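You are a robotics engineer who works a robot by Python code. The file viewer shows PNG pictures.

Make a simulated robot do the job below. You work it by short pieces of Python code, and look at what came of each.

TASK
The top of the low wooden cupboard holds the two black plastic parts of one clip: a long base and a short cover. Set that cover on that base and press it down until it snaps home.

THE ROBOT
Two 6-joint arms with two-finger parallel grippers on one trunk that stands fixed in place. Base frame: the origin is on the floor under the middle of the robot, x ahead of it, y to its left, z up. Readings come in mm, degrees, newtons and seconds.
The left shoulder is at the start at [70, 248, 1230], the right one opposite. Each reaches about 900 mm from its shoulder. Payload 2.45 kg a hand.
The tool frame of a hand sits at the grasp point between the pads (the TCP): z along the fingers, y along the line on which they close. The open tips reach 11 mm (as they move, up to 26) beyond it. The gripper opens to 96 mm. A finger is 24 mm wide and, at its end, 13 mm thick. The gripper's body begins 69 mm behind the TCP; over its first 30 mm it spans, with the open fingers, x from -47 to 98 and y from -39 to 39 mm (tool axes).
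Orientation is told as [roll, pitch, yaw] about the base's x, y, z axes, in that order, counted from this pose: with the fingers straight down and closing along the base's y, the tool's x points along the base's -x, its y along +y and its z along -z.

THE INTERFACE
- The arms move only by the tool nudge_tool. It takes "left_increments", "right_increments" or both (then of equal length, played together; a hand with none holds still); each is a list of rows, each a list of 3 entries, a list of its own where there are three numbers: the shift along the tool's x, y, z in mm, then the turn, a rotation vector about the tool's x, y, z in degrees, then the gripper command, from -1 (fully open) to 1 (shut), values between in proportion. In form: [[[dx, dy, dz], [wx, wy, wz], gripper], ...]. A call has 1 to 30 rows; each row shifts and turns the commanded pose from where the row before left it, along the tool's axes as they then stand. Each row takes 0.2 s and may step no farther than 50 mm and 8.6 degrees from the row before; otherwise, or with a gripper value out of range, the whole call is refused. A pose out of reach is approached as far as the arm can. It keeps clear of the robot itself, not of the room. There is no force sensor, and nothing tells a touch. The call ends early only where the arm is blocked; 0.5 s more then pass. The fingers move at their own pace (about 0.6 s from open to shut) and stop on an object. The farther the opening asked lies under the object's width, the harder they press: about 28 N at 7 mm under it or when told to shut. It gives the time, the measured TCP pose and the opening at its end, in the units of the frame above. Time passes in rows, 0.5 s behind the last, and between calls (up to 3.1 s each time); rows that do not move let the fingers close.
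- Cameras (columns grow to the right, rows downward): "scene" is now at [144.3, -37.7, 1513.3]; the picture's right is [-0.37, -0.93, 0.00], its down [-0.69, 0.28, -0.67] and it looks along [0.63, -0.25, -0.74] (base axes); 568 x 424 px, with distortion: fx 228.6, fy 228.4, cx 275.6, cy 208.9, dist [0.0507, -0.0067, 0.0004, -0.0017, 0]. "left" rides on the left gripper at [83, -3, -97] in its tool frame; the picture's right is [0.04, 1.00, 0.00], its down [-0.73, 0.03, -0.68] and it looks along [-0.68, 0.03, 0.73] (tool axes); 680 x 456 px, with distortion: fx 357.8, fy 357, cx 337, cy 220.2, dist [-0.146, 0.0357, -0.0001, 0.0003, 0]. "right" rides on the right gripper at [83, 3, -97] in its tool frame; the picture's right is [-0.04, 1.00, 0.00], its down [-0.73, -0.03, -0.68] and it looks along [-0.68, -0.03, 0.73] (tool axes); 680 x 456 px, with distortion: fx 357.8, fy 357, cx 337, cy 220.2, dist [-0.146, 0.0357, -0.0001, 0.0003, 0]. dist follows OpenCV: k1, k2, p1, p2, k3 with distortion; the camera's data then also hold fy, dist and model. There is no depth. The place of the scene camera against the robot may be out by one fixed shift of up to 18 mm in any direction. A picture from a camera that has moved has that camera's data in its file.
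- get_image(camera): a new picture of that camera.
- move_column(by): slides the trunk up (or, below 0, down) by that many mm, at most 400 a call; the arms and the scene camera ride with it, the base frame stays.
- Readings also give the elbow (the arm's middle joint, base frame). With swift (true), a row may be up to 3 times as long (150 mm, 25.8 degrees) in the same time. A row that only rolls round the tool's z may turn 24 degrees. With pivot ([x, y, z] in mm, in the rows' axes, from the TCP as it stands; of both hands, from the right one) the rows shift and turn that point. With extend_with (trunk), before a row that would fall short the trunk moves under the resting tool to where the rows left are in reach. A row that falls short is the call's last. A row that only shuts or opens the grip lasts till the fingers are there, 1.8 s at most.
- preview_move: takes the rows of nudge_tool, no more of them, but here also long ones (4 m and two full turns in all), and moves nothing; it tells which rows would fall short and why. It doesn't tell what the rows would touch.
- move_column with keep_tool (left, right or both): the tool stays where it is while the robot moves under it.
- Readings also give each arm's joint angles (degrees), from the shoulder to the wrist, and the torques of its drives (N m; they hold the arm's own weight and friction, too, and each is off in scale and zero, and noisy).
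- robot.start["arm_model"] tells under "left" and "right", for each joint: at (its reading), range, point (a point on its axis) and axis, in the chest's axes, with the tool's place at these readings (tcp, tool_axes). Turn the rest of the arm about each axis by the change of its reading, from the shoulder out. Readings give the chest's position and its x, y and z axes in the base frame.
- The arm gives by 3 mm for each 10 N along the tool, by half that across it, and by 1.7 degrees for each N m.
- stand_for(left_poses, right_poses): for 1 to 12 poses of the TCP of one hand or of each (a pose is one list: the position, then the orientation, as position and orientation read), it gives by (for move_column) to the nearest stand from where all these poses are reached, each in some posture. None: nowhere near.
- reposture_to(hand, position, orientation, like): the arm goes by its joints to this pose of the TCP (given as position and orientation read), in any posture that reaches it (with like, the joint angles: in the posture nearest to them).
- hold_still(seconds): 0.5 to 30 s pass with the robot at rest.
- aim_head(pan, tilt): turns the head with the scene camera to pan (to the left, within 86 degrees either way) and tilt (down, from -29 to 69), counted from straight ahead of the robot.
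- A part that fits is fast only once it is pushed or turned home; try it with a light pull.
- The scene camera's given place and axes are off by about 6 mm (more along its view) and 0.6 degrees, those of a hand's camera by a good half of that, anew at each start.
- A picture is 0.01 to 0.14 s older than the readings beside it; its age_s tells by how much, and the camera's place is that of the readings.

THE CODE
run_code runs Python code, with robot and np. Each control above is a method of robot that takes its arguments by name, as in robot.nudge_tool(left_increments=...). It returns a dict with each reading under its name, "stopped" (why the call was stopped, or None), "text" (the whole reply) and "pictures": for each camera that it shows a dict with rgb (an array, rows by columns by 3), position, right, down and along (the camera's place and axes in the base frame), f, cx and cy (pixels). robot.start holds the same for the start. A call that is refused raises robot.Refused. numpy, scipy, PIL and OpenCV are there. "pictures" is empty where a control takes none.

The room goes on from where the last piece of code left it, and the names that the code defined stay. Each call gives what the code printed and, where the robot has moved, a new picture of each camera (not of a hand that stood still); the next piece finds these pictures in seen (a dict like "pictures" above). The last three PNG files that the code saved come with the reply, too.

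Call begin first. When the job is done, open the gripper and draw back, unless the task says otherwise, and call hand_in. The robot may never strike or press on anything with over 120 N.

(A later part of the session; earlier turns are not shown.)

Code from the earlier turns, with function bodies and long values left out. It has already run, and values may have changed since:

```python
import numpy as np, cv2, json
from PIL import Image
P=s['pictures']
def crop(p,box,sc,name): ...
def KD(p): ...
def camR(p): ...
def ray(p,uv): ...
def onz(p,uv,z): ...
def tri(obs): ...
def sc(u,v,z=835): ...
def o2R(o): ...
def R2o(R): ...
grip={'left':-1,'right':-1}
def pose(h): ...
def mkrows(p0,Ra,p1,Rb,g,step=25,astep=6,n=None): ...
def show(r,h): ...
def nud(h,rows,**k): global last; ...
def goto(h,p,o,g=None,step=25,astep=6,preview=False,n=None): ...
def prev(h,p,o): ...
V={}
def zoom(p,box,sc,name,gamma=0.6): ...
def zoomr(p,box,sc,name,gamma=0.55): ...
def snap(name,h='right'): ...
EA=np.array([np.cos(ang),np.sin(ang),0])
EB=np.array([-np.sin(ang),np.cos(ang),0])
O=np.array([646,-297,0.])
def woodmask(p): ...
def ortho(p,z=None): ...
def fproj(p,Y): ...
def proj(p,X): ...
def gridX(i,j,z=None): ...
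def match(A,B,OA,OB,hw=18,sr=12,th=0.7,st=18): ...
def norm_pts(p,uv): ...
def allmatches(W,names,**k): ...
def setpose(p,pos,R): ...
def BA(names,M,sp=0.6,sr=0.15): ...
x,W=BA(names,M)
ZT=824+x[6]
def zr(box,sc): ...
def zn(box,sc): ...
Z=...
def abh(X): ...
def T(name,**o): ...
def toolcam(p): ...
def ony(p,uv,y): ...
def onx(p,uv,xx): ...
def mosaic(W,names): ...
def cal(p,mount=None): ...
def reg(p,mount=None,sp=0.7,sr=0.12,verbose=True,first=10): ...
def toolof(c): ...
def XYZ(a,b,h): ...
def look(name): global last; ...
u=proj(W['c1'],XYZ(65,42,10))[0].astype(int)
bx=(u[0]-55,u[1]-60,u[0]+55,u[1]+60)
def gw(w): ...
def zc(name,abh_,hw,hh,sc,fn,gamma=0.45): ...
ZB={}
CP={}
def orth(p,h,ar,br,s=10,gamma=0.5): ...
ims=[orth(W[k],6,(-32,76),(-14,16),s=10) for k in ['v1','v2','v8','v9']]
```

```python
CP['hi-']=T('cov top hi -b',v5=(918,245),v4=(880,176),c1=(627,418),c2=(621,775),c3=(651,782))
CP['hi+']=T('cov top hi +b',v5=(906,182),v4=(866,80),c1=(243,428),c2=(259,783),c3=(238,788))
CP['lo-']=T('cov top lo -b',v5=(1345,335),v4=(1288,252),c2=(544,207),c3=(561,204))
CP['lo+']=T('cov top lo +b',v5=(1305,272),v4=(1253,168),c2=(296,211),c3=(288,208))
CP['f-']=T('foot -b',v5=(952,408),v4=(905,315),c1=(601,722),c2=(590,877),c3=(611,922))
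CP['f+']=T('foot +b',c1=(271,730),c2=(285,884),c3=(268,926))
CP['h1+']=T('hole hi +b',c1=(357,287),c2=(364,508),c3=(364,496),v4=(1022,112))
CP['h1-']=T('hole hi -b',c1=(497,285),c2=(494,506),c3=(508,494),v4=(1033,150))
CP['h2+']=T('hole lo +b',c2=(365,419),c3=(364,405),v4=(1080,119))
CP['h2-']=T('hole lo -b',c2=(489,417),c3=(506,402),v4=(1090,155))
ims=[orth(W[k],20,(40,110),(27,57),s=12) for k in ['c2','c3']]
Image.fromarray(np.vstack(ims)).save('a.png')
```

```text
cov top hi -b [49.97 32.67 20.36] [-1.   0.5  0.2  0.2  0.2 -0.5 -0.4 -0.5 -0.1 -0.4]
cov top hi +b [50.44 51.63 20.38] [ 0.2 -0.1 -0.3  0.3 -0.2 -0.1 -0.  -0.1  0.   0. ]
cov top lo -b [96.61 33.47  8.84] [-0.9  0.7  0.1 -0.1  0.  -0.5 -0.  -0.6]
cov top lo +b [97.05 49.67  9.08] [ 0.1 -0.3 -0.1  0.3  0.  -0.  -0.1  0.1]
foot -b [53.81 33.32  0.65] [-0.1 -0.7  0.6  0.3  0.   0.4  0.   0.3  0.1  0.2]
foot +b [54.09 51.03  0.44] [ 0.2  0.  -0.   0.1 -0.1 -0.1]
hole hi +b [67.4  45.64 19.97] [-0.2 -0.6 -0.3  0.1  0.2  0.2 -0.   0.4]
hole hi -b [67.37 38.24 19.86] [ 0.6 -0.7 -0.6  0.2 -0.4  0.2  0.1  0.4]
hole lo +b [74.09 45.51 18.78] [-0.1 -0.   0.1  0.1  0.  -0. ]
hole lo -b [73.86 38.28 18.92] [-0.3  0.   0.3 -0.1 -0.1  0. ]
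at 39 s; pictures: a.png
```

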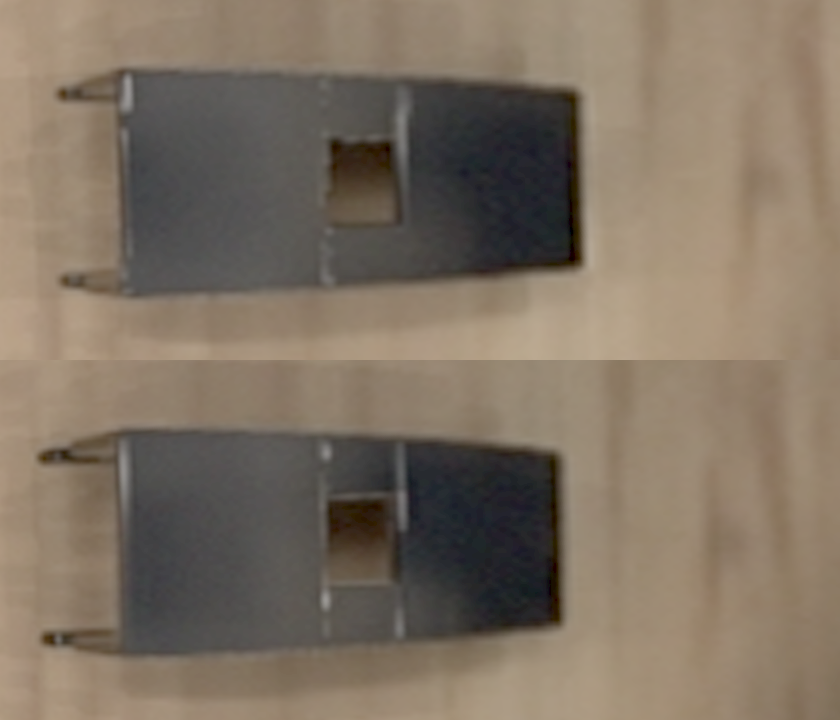

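```python
def rel(name,target_abh,o,g=None,step=10,n=None,h='right'):
    """move by the difference between the picture-registered tool pose and the target"""
    p,R=toolof(W[name])
    if g is not None: grip[h]=g
    Rb=o if np.shape(o)==(3,3) else o2R(o)
    return nud(h,mkrows(p,R,XYZ(*target_abh),Rb,grip[h],step,4,n))
rel('c3',(65,42,56),[0,0,-45])
nud('right',[[[0,0,0],[0,0,0],gw(30)]]); grip['right']=gw(30)
look('c4')
rel('c4',(65,42,44),[0,0,-45],step=5)
look('c5')
```

```text
t 39.7 stopped None right [722.3, -310.6, 873.8] [0.3, -0.1, -44.9] w 95.5 q [111.3, 6.1, 0.0, 49.9, -2.3, -60.9, 40.4] tau [38.49, -0.53, 0.46, -6.31, -0.13, 0.0, -0.17]
t 40.6 stopped None right [721.7, -311.6, 874.5] [0.2, 0.0, -44.9] w 29.3 q [111.3, 6.1, 0.0, 49.9, -2.3, -61.0, 40.4] tau [38.94, -1.24, 0.59, -6.27, -0.02, -0.1, -0.12]
reg n 505 e [-1.29 -1.35  0.51 -0.02  0.07  0.05] cost/n 0.032
c4 tool abh [64.96 42.28 55.69] [  0.19   0.17 -45.02] read [64.37 42.42 55.33] [0.2, 0.0, -44.9] w 29.3
t 42.0 stopped None right [722.2, -312.1, 862.5] [0.2, 0.0, -44.9] w 29.3 q [110.3, 6.2, 0.0, 49.9, -2.2, -60.0, 40.3] tau [38.92, -0.42, 0.64, -5.92, -0.08, 0.07, -0.15]
reg n 514 e [-1.41 -0.42  1.79  0.04 -0.01  0.02] cost/n 0.036
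c5 tool abh [65.15 41.31 44.14] [  0.19   0.19 -45.02] read [65.15 42.34 43.43] [0.2, 0.0, -44.9] w 29.3
at 42 s; pictures: scene, right
```

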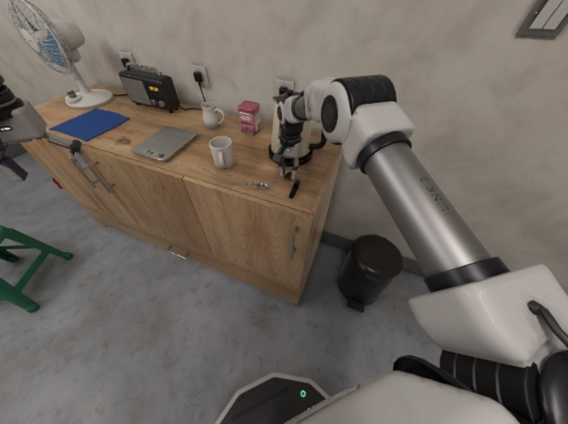

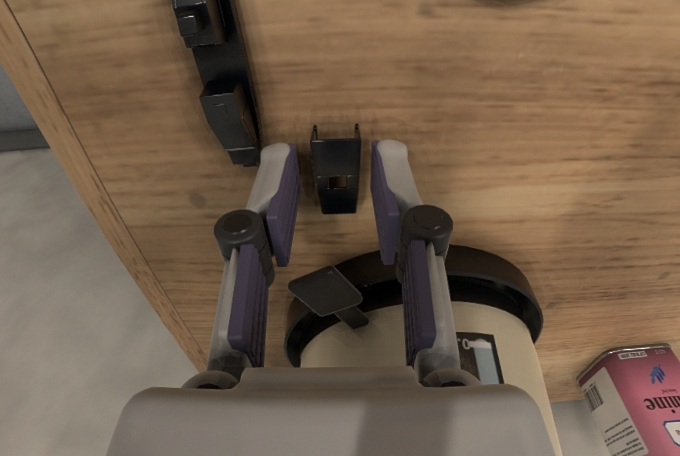

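```python
rel('c5',(65.5,42.3,32.5),[0,0,-45],step=4)
look('c6')
zc('c6',(68,42,12),80,70,6,'a.png')
```

```text
t 43.4 stopped None right [721.3, -310.3, 850.2] [-0.1, -0.3, -45.0] w 29.3 q [109.1, 5.9, 0.0, 49.7, -2.6, -58.9, 40.7] tau [38.5, -0.39, 0.49, -6.42, 0.02, -0.05, -0.19]
reg n 479 e [-1.23  1.06  0.13  0.08 -0.   -0.05] cost/n 0.03
c6 tool abh [64.7  42.42 32.32] [ -0.12  -0.24 -44.99] read [63.11 43.14 31.23] [-0.1, -0.3, -45.0] w 29.3
at 44 s; pictures: scene, right, a.png
```

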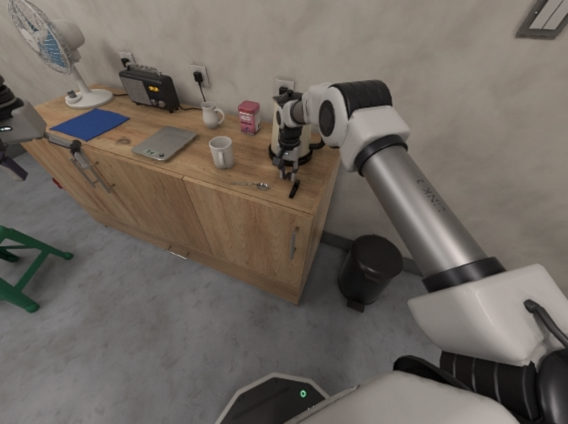

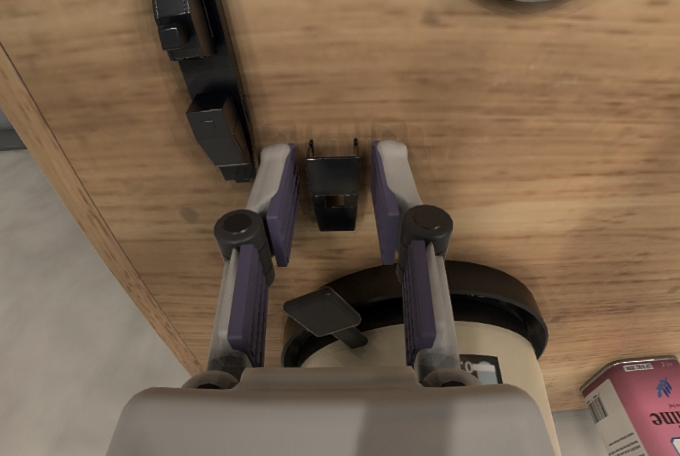

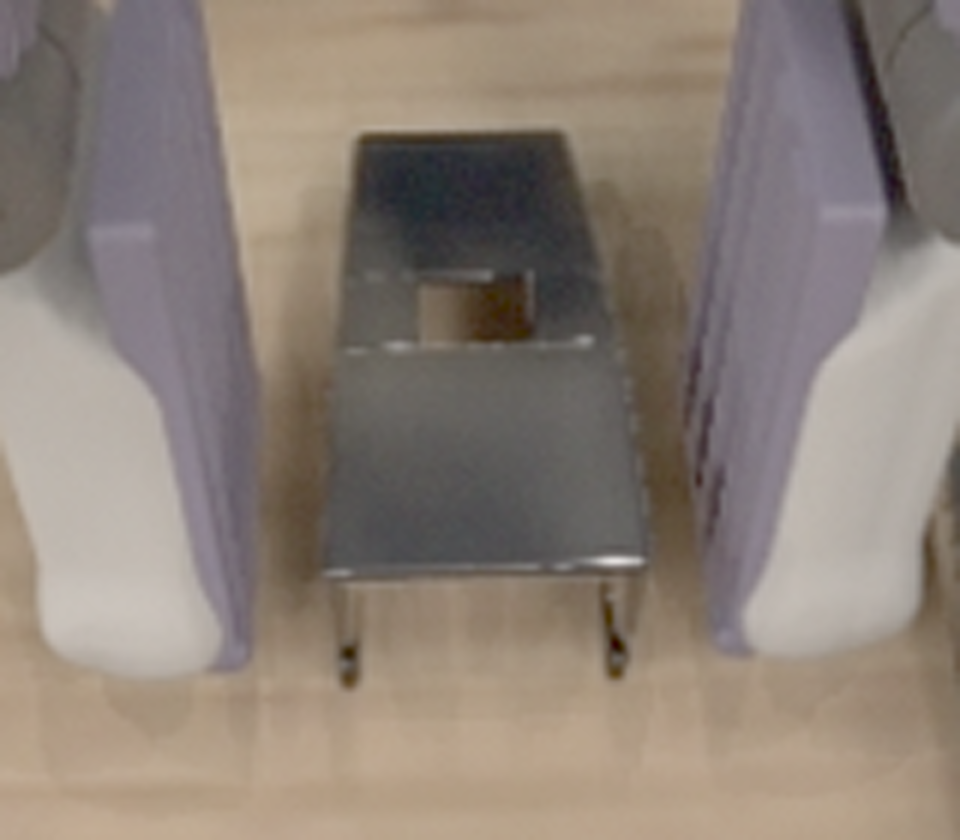

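```python
grip['right']=gw(13)
nud('right',[[[0,0,0],[0,0,0],gw(22)]])
nud('right',[[[0,0,0],[0,0,0],gw(13)]])
look('c7')
zc('c7',(68,42,12),60,65,8,'a.png')
```

```text
t 44.4 stopped None right [722.9, -311.6, 851.2] [-0.2, -0.2, -45.0] w 21.4 q [108.9, 5.9, 0.0, 49.1, -2.5, -59.3, 40.7] tau [38.15, -1.0, 0.4, -6.13, -0.01, 0.0, -0.14]
t 45.2 stopped None right [722.0, -311.2, 850.4] [-0.2, -0.2, -45.0] w 19.4 q [108.9, 5.9, 0.0, 49.2, -2.5, -59.3, 40.6] tau [38.0, -0.97, 0.82, -6.26, 0.04, -0.13, -0.17]
reg n 499 e [-0.67 -0.4   0.82  0.04  0.09 -0.03] cost/n 0.026
c7 tool abh [64.62 42.59 32.12] [ -0.24  -0.1  -44.98] read [63.89 43.06 31.23] [-0.2, -0.2, -45.0] w 19.4
at 46 s; pictures: scene, right, a.png
```

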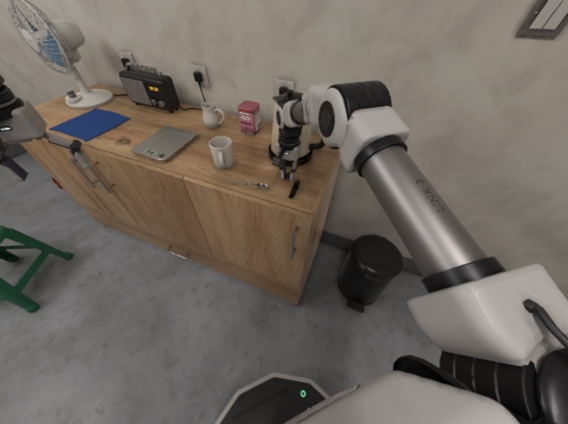

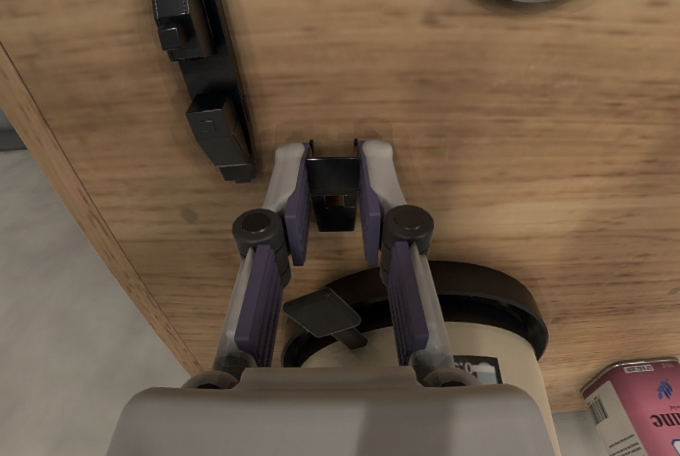

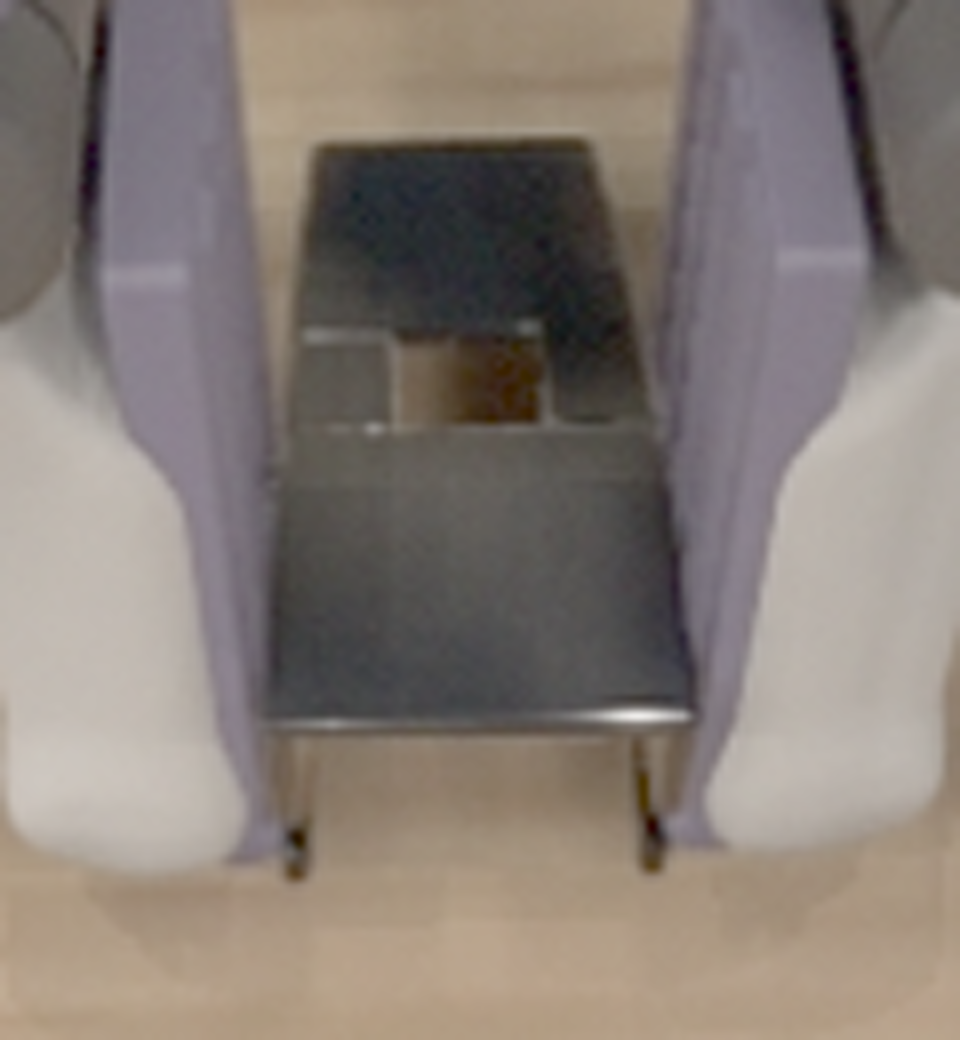

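```python
rel('c7',(62,42.5,75),[0,0,-45],step=8)
goto('right',XYZ(5,15,85),[0,0,-45],step=15)
look('c8')
bx,sc=ZB['c7']; zoomr(V['c8'],bx,sc,'a.png',0.45); Z['c8']=Z['c7']
```

```text
t 47.4 stopped None right [720.2, -309.2, 893.1] [-0.2, -0.3, -45.0] w 19.4 q [113.3, 5.8, 0.0, 50.6, -2.9, -62.4, 41.0] tau [37.77, -0.83, 0.5, -6.06, 0.03, -0.09, -0.14]
t 49.0 stopped None right [660.5, -290.5, 903.7] [0.3, -0.1, -45.0] w 13.3 q [125.1, 5.0, 0.0, 74.8, -3.5, -49.7, 43.1] tau [33.76, -0.35, 0.49, -5.9, 0.07, -0.17, -0.16]
reg n 682 e [-0.24 -1.2   0.27  0.03 -0.03  0.02] cost/n 0.022
c8 tool abh [ 6.51 14.35 85.75] [  0.32  -0.05 -44.93] read [ 5.77 14.99 84.83] [0.3, -0.1, -45.0] w 13.3
at 50 s; pictures: scene, right, a.png
```

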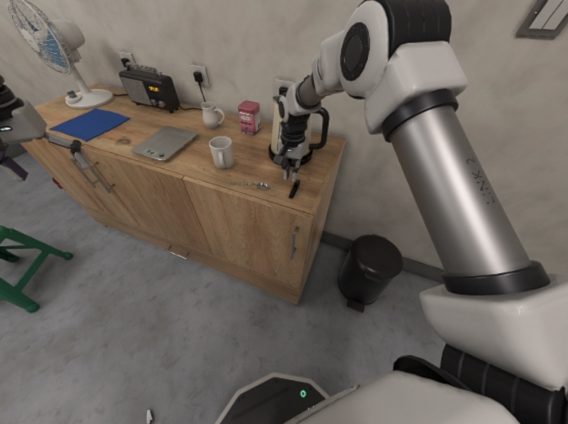

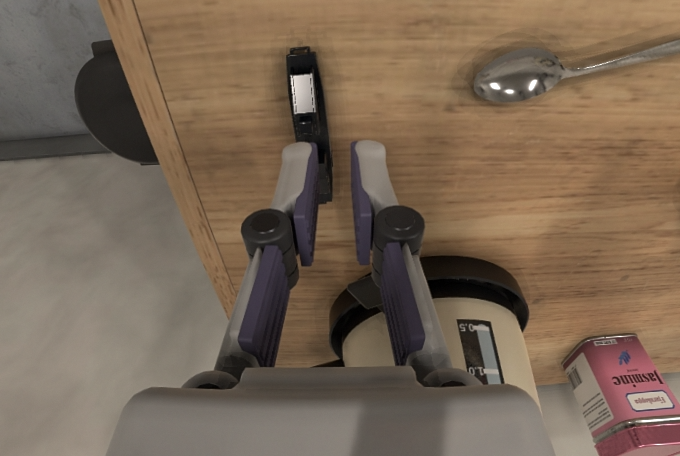

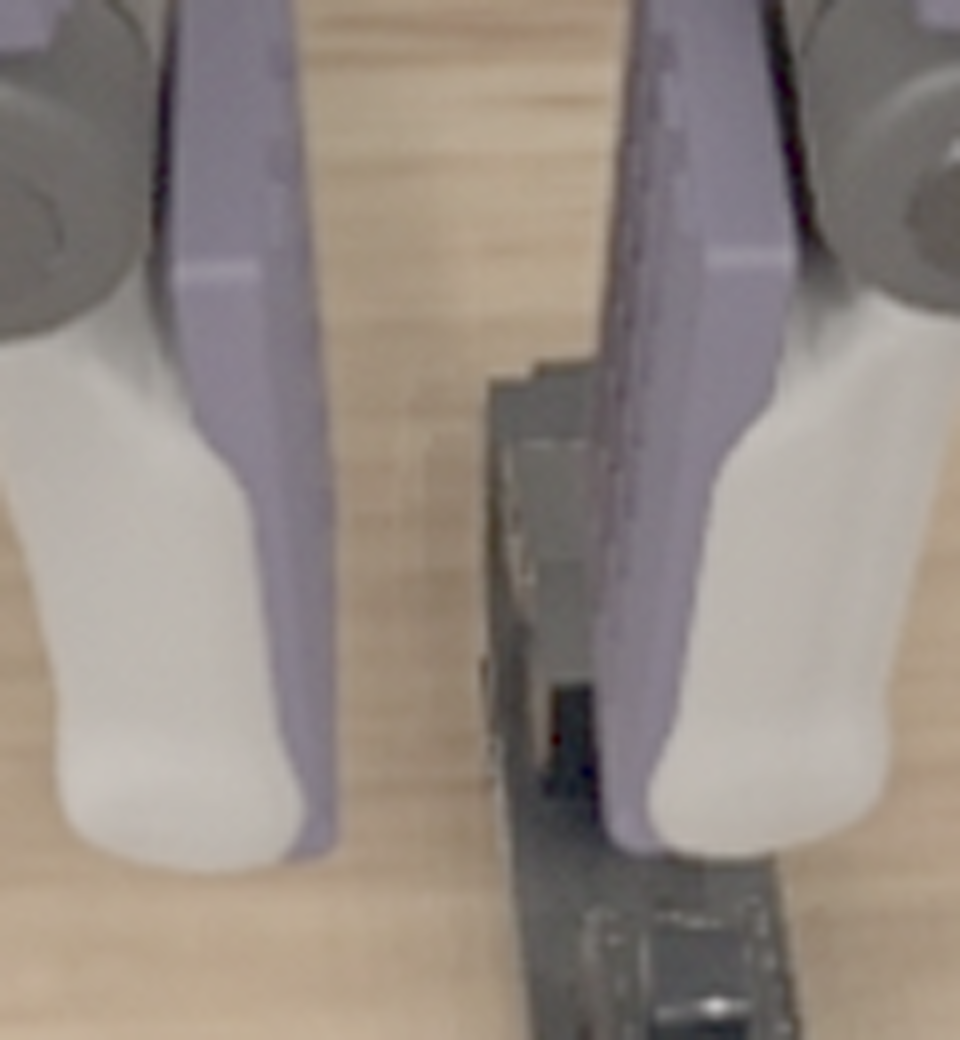

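```python
S1=seen['scene']
zoom(S1,(120,384,180,424),14,'a.png',0.8)
zoom(S1,(220,140,350,230),8,'b.png',0.7)
print(onz(S1,(149,416),0), S1['age_s'])
last=robot.hold_still(seconds=1.0)
S2=robot.get_image(camera='scene')['pictures']['scene']
Image.fromarray(S2['rgb']).resize((1136,848),Image.BICUBIC).save('c.png')
```

```text
[383.76 459.47   0.  ] 0.037
at 51 s; pictures: scene, a.png, b.png, c.png
```

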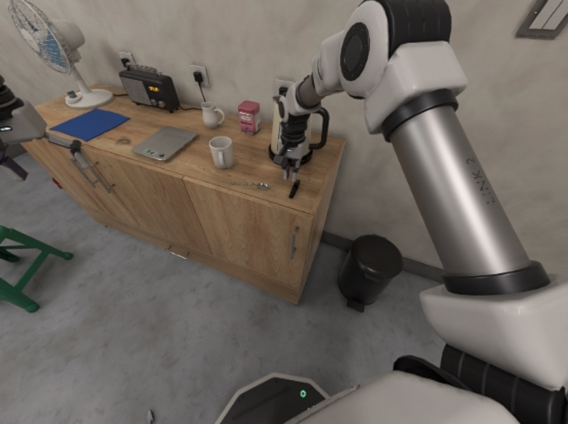

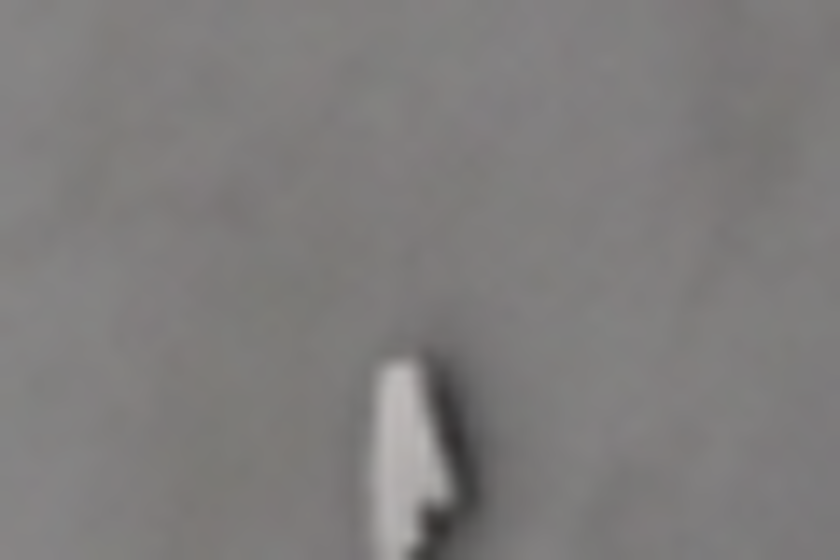

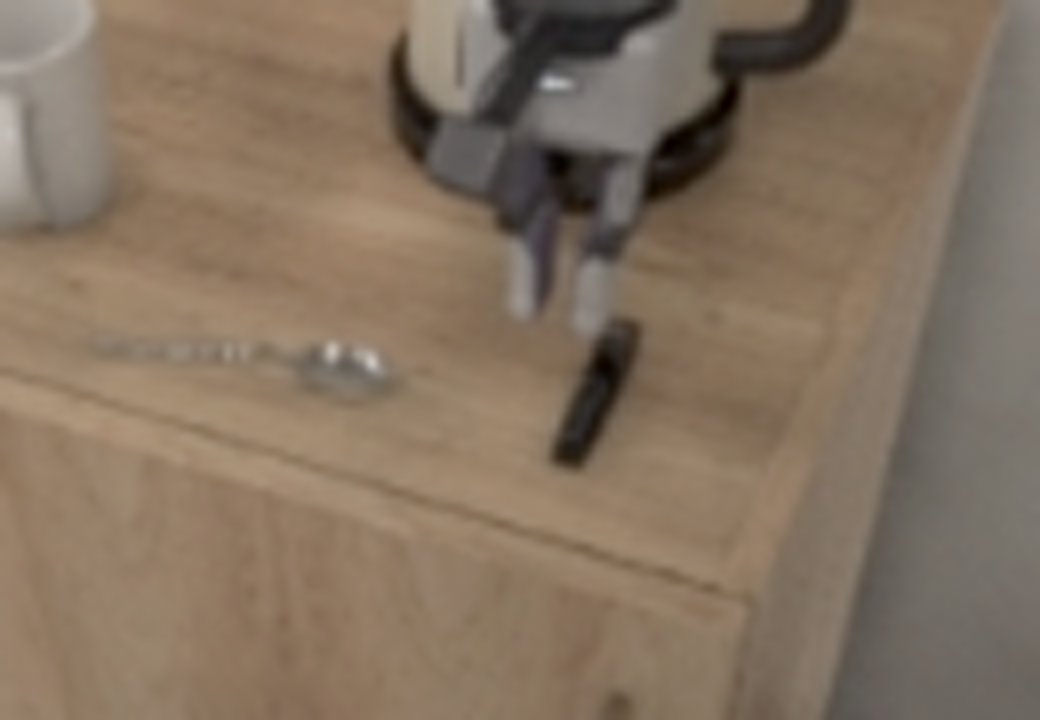

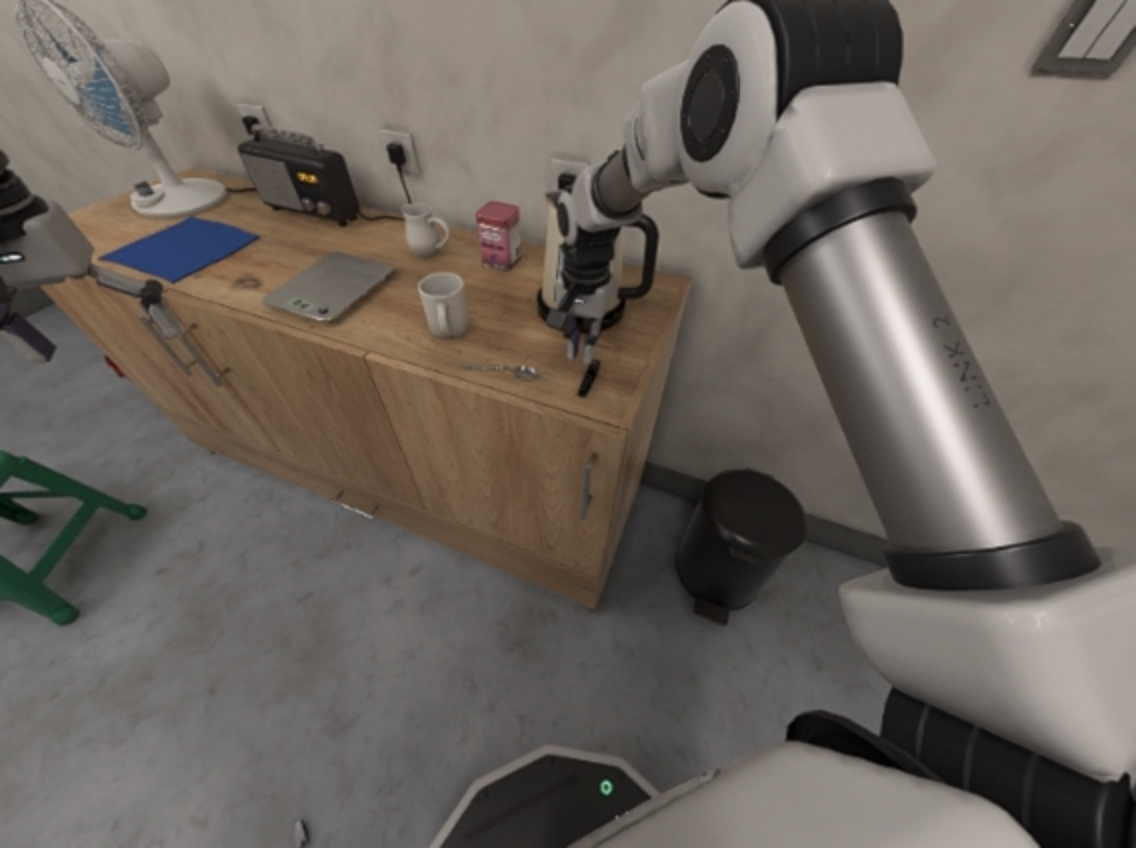

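```python
last=robot.aim_head(pan=45,tilt=66); print(last['text'])
S3=robot.get_image(camera='scene')['pictures']['scene']
u=proj(S3,[384,459,0])[0].astype(int); print(u)
zoom(S3,(u[0]-30,u[1]-30,u[0]+30,u[1]+30),12,'a.png',0.8)
Image.fromarray(S3['rgb']).resize((1136,848),Image.BICUBIC).save('b.png')
print('bin',onz(P['scene'],(367,270),300),onz(P['scene'],(350,313),0))
print('stool',onz(P['scene'],(50,317),0),onz(P['scene'],(83,266),0))
```

```text
time_s: 52.8
left_position: [679.8, 248.3, 1063.4]
left_orientation: [0.0, 0.1, 0.0]
left_grip_width: 95.9
left_joint angles: [132.7, 0.0, 0.0, 59.2, 0.0, -73.3, 0.0]
left_joint torques: [29.99, -0.92, 0.36, -11.96, 0.15, 0.05, 0.0]
left_elbow: [366.2, 250.9, 1332.1]
right_position: [660.6, -290.2, 904.0]
right_orientation: [0.3, -0.1, -45.0]
right_grip_width: 13.3
right_joint angles: [125.0, 5.0, 0.0, 74.6, -3.5, -49.8, 43.1]
right_joint torques: [34.35, -0.73, 0.92, -6.11, -0.08, -0.04, -0.16]
right_elbow: [392.0, -281.1, 1288.2]
trunk travel left (down, up): [-584.0, 256.0]
chest position: [5.1, -0.3, 1098.9]
chest axes: [[1.0, 0.0, -0.0049], [0.0, 1.0, 0.0002], [0.0049, -0.0002, 1.0]]
head pan, tilt: [45.0, 65.9]
[261 225]
bin [ 535.74 -760.73  300.  ] [ 431.09 -656.97   -0.  ]
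stool [1113.32 1039.64    0.  ] [1426.63  915.83   -0.  ]
at 53 s; pictures: scene, a.png, b.png
```

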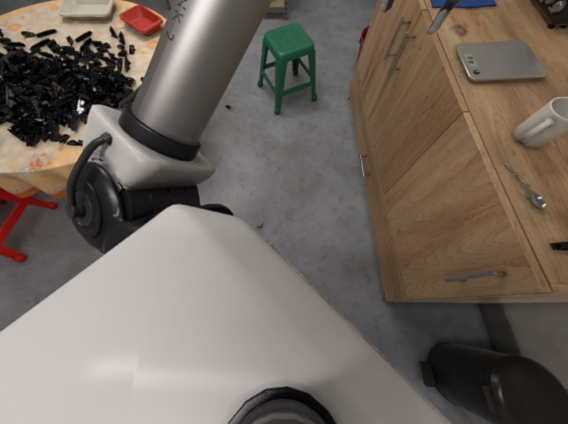

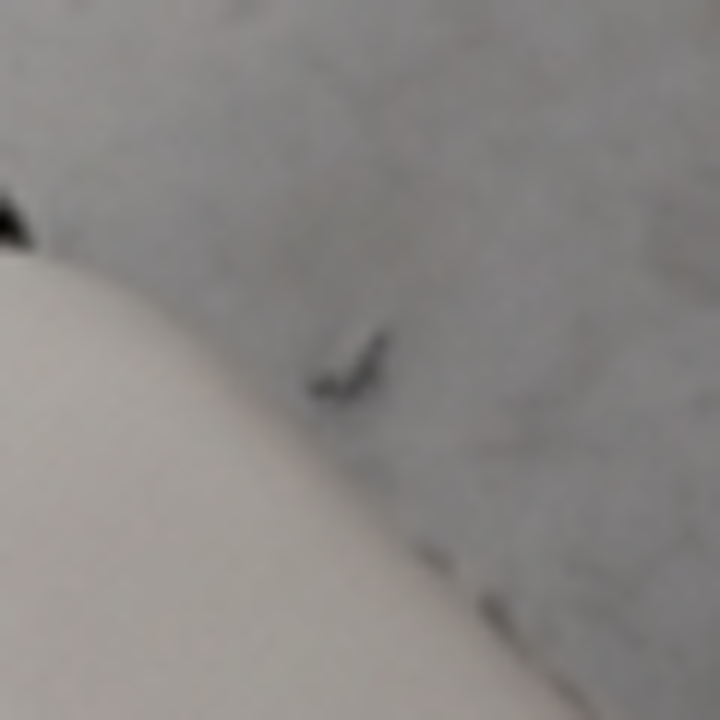

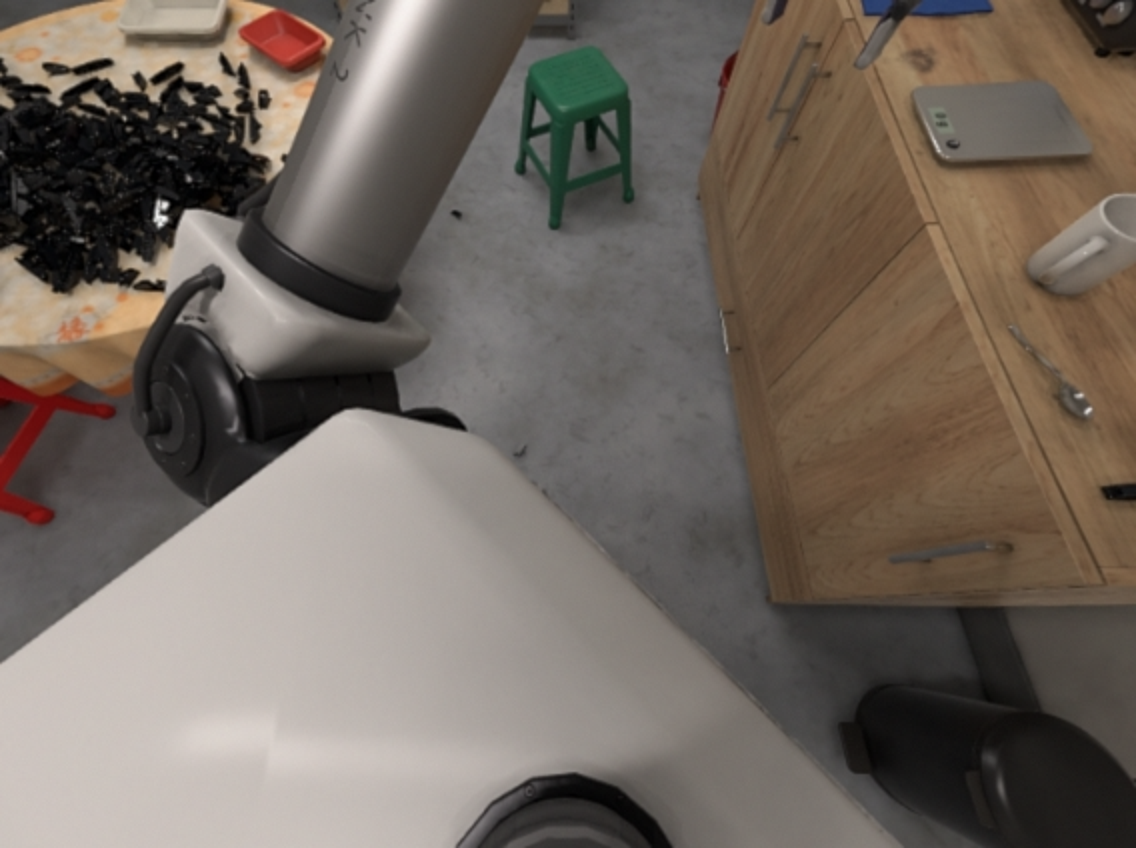

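```python
for n,uv,z in [('tbl edge',(70,168),740),('tbl edge2',(0,173),740),('tbl edge3',(150,70),740),('leg',(55,205),0),('leg2',(22,260),0),('cup foot',(387,301),0),('cup foot2',(350,90),0),('cover',(260.5,225.5),10),('other',(228,107),5)]: print(n,onz(S3,uv,z))
for uv in [(275,374),(240,390),(216,424),(320,385)]: print('base',onz(S2,uv,0),onz(S2,uv,200))
print(robot.stand_for(left_poses=[[384,459,30,0,0,30],[384,459,200,0,0,30]])['text'])
print(robot.stand_for(left_poses=[[384,459,30,0,0,30],[384,459,200,0,0,30],[384,459,30,0,0,120],[384,459,30,0,0,-60]])['text'])
prev('right',[400,-470,1000],[0,0,0])
prev('left',[384,459,950],[0,0,30])
```

```text
tbl edge [-51.88 790.41 740.  ]
tbl edge2 [-200.63  910.97  740.  ]
tbl edge3 [ 371.87 1006.45  740.  ]
leg [-432.22 1479.88    0.  ]
leg2 [-705.71 1268.28    0.  ]
cup foot [ 567.74 -336.89   -0.  ]
cup foot2 [1721.57  800.76    0.  ]
cover [377.84 460.67  10.  ]
other [ 887.08 1370.24    5.  ]
base [ 306.01 -101.08    0.  ] [282.77 -91.67 200.  ]
base [313.17  71.98   0.  ] [288.89  56.36 200.  ]
base [245.1  196.67   0.  ] [230.67 163.02 200.  ]
base [ 188.76 -283.63    0.  ] [ 182.48 -247.81  200.  ]
by: -500.0
by: -500.0
[400, -470, 1000] [0, 0, 0] right hand would fall short: row 10 (row 10: joint 1 at its end (1 is at the shoulder); short by 23.0 mm and 3.0 degrees; the last pose is in reach with the trunk moved by 100.0 mm; with extend_with the robot looks for a place from which the rows are in reach)
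[384, 459, 950] [0, 0, 30] left hand would fall short: row 10 (row 10: joint 1 at its end (1 is at the shoulder); short by 16.0 mm and 1.0 degrees; the last pose is in reach with the trunk moved by 50.0 mm; with extend_with the robot looks for a place from which the rows are in reach)
at 53 s; pictures: scene
```

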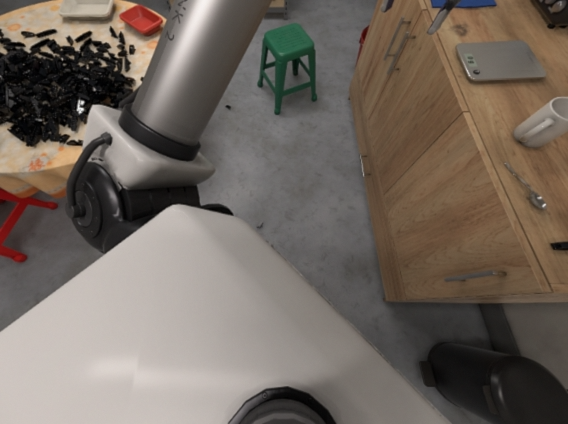

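```python
prev('right',[450,-130,930],[0,0,-20])
goto('right',[600,-240,930],[0,0,-45])
goto('right',[450,-130,900],[0,0,-20])
goto('left',[450,420,850],[0,0,0],preview=True)
goto('left',[450,420,850],[0,0,0])
print(last['text'])
```

```text
[450, -130, 930] [0, 0, -20] right hand would fall short: row 8, 9, 10 (row 8: the arm would meet the robot's body; short by 13.0 mm and 1.0 degrees; the last pose is in reach with the trunk moved by -450.0 mm; with extend_with the robot looks for a place from which the rows are in reach)
t 54.2 stopped None right [599.9, -239.8, 928.4] [0.2, 0.0, -45.0] w 13.3 q [135.1, -1.1, 0.0, 91.8, 1.4, -42.9, 44.7] tau [31.99, 0.42, 0.43, -5.21, 0.04, -0.14, -0.08]
t 55.8 stopped None right [504.5, -169.7, 911.8] [0.0, 0.3, -29.2] w 13.3 q [143.1, -15.7, 0.0, 112.4, 24.6, -31.8, 17.5] tau [26.09, 3.37, 1.05, -3.67, 0.0, -0.11, -0.23]
every row is in reach
t 59.3 stopped None left [452.1, 418.8, 848.9] [-0.1, -0.1, 0.0] w 95.9 q [141.8, 40.2, 0.0, 116.9, -63.3, -34.4, 31.0] tau [20.12, -10.34, 0.01, -3.85, 0.11, -0.07, -0.14]
time_s: 59.3
left_position: [452.1, 418.8, 848.9]
left_orientation: [-0.1, -0.1, 0.0]
left_grip_width: 95.9
left_joint angles: [141.8, 40.2, 0.0, 116.9, -63.3, -34.4, 31.0]
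left_joint torques: [20.12, -10.34, 0.01, -3.85, 0.11, -0.07, -0.14]
left_elbow: [272.4, 490.1, 1304.9]
right_position: [503.1, -168.7, 914.0]
right_orientation: [0.0, 0.3, -29.3]
right_grip_width: 13.3
right_joint angles: [142.9, -15.4, 0.0, 112.2, 24.3, -31.9, 17.7]
right_joint torques: [24.86, 3.89, 0.66, -4.12, -0.12, 0.02, 0.0]
right_elbow: [313.7, -148.6, 1369.2]
left joints allow a turn about the tool's z of: [200.0, -140.0]
trunk travel left (down, up): [-584.0, 256.0]
chest position: [4.7, 1.9, 1098.9]
chest axes: [[1.0, -0.0001, -0.0035], [0.0001, 1.0, -0.0017], [0.0035, 0.0017, 1.0]]
head pan, tilt: [45.0, 65.9]
at 59 s; pictures: scene, right, left
```

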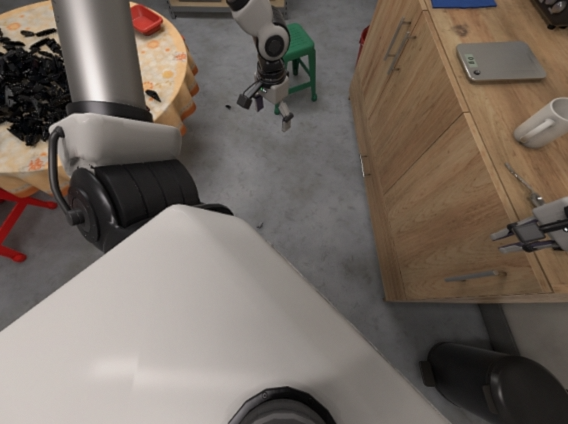

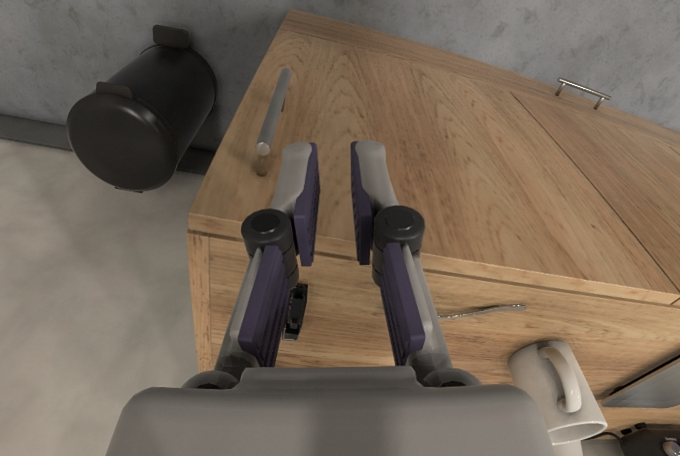

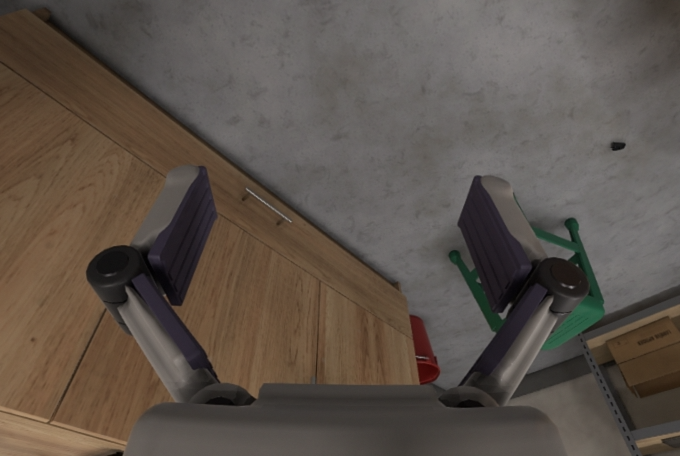

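```python
goto('right',[520,-300,920],[0,0,-20],preview=True)
goto('right',[520,-300,920],[0,0,-20])
goto('right',[410,-490,920],[0,0,0],preview=True)
goto('right',[410,-490,920],[0,0,0])
p=pose('right')[0]
if np.linalg.norm(p-[410,-490,920])<15:
    last=robot.move_column(by=-300); print(last['text'])
```

```text
every row is in reach
t 61.8 stopped None right [521.6, -301.7, 919.4] [0.1, -0.2, -19.9] w 13.3 q [141.8, 10.3, 0.0, 109.2, -15.0, -32.6, 26.2] tau [26.45, -1.84, 0.4, -4.85, -0.02, -0.09, -0.19]
every row is in reach
t 64.2 stopped None right [409.7, -491.5, 919.9] [0.2, 0.2, 0.2] w 13.3 q [167.1, 67.0, 0.0, 116.5, -74.8, -68.2, 26.0] tau [14.62, -11.4, 0.48, -1.58, -0.1, 0.01, -0.2]
time_s: 68.1
left_position: [450.3, 417.3, 549.2]
left_orientation: [0.1, 0.1, 0.1]
left_grip_width: 95.9
left_joint angles: [141.4, 40.1, 0.0, 116.6, -63.2, -34.3, 30.7]
left_joint torques: [18.36, -9.6, -0.48, -4.66, 0.07, 0.37, -0.02]
left_elbow: [275.0, 488.9, 1009.0]
right_position: [409.3, -491.8, 621.4]
right_orientation: [-0.1, 0.3, 0.2]
right_grip_width: 13.3
right_joint angles: [166.6, 66.7, 0.0, 116.5, -74.9, -67.9, 26.1]
right_joint torques: [13.72, -11.67, 1.03, -1.73, -0.13, -0.02, -0.09]
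right_elbow: [135.5, -592.5, 938.1]
trunk travel left (down, up): [-284.0, 556.0]
chest position: [2.4, -0.5, 802.1]
chest axes: [[1.0, 0.0, -0.0029], [0.0, 1.0, 0.0004], [0.0029, -0.0004, 1.0]]
head pan, tilt: [45.0, 65.9]
at 68 s; pictures: scene, right, left
```

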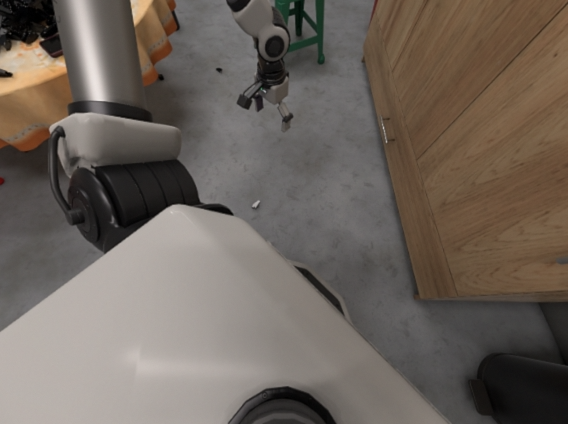

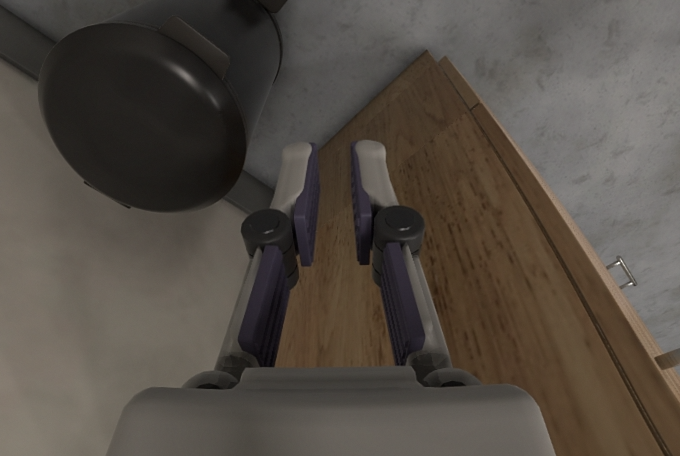

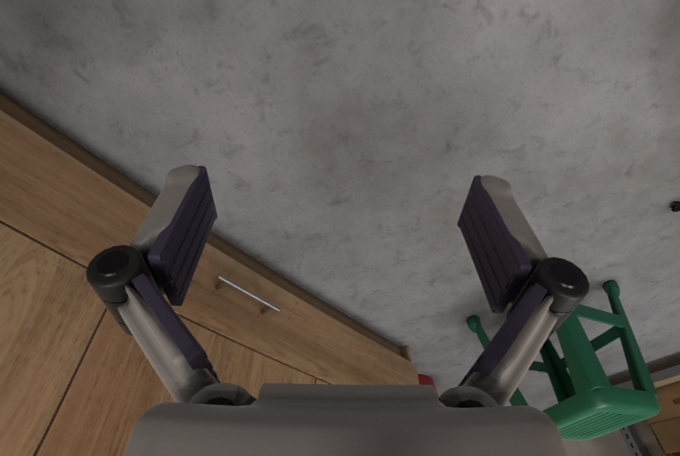

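```python
print(onz(seen['scene'],(256,204),15))
last=robot.move_column(by=-170)
goto('left',[350,440,170],[0,0,30],preview=True)
goto('left',[350,440,170],[0,0,30])
last=robot.hold_still(seconds=0.5); print(last['text'])
snap('f1','left')
```

```text
[378.41 467.88  15.  ]
every row is in reach
t 73.0 stopped None left [351.7, 440.0, 168.9] [-0.5, -0.1, 29.7] w 95.9 q [107.5, 45.4, 0.0, 115.4, -137.4, -17.5, 124.5] tau [18.79, -5.68, -0.4, 0.79, 0.16, 0.06, -0.04]
time_s: 73.5
left_position: [351.9, 439.9, 169.1]
left_orientation: [-0.3, -0.2, 29.7]
left_grip_width: 95.9
left_joint angles: [107.5, 45.4, 0.0, 115.4, -137.4, -17.5, 124.4]
left_joint torques: [19.8, -5.56, -0.47, -0.4, 0.22, 0.3, -0.08]
left_elbow: [330.9, 515.3, 680.7]
right_position: [409.7, -491.6, 449.8]
right_orientation: [-0.1, 0.3, 0.2]
right_grip_width: 13.3
right_joint angles: [166.4, 66.3, 0.0, 116.4, -74.5, -67.6, 26.0]
right_joint torques: [14.27, -12.45, 0.62, -1.52, 0.0, 0.0, -0.1]
right_elbow: [132.6, -589.3, 768.5]
trunk travel left (down, up): [-114.0, 726.0]
chest position: [0.2, -1.1, 630.2]
chest axes: [[1.0, 0.0, -0.0028], [0.0, 1.0, 0.0003], [0.0028, -0.0003, 1.0]]
head pan, tilt: [45.0, 65.9]
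at 74 s; pictures: scene, right, left
```

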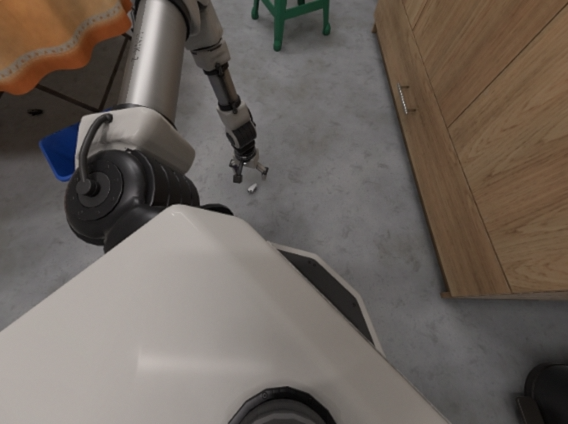

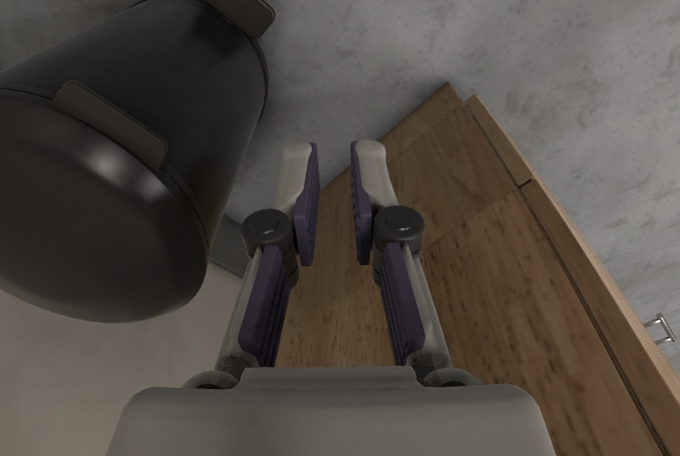

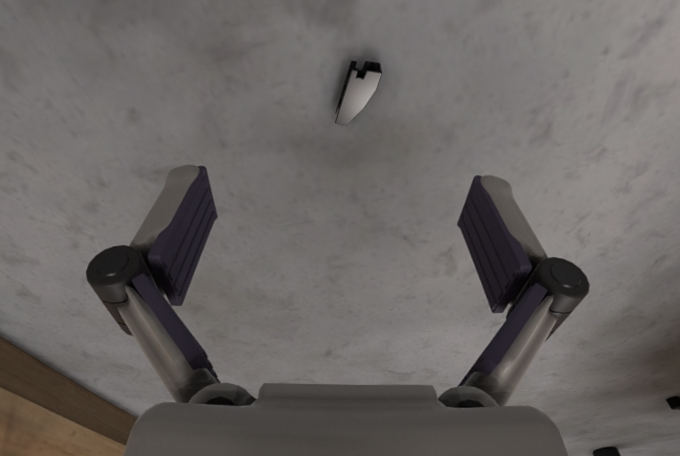

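```python
zoomr(V['f1'],(320,45,400,140),9,'a.png',0.7)
for n,uv in dict(footbottom=(351,69),low=(336,124),lowtop=(346,124),hitop=(382,73)).items(): print(n,onz(V['f1'],uv,18))
goto('left',[360,455,85],[0,0,20],preview=True)
goto('left',[360,455,85],[0,0,20])
last=robot.hold_still(seconds=0.5)
snap('f2','left')
u=proj(V['f2'],[378,466,10])[0].astype(int); bx=(u[0]-55,max(0,u[1]-70),u[0]+55,u[1]+70); print(bx)
zoomr(V['f2'],bx,7,'b.png',0.7); Z['f2']=zr(bx,7); Z['f1']=zr((320,45,400,140),9)
```

```text
footbottom [349.28 449.47  18.  ]
low [391.07 463.32  18.  ]
lowtop [386.99 469.77  18.  ]
hitop [339.96 469.23  18.  ]
left hand would fall short: row 4 (row 4: joint 4 at its end (1 is at the shoulder); short by 17.0 mm and 2.0 degrees; another posture of the arm reaches the last pose; with extend_with the robot looks for a place from which the rows are in reach)
t 74.8 stopped None left [357.9, 452.5, 102.7] [0.2, 0.4, 22.1] w 95.9 q [94.2, 37.6, 0.0, 103.5, -163.7, -10.4, 148.5] tau [20.13, -2.28, 0.13, -0.23, 0.12, 0.08, -0.08]
(np.int64(288), np.int64(67), np.int64(398), np.int64(207))
at 75 s; pictures: scene, left, a.png, b.png
```

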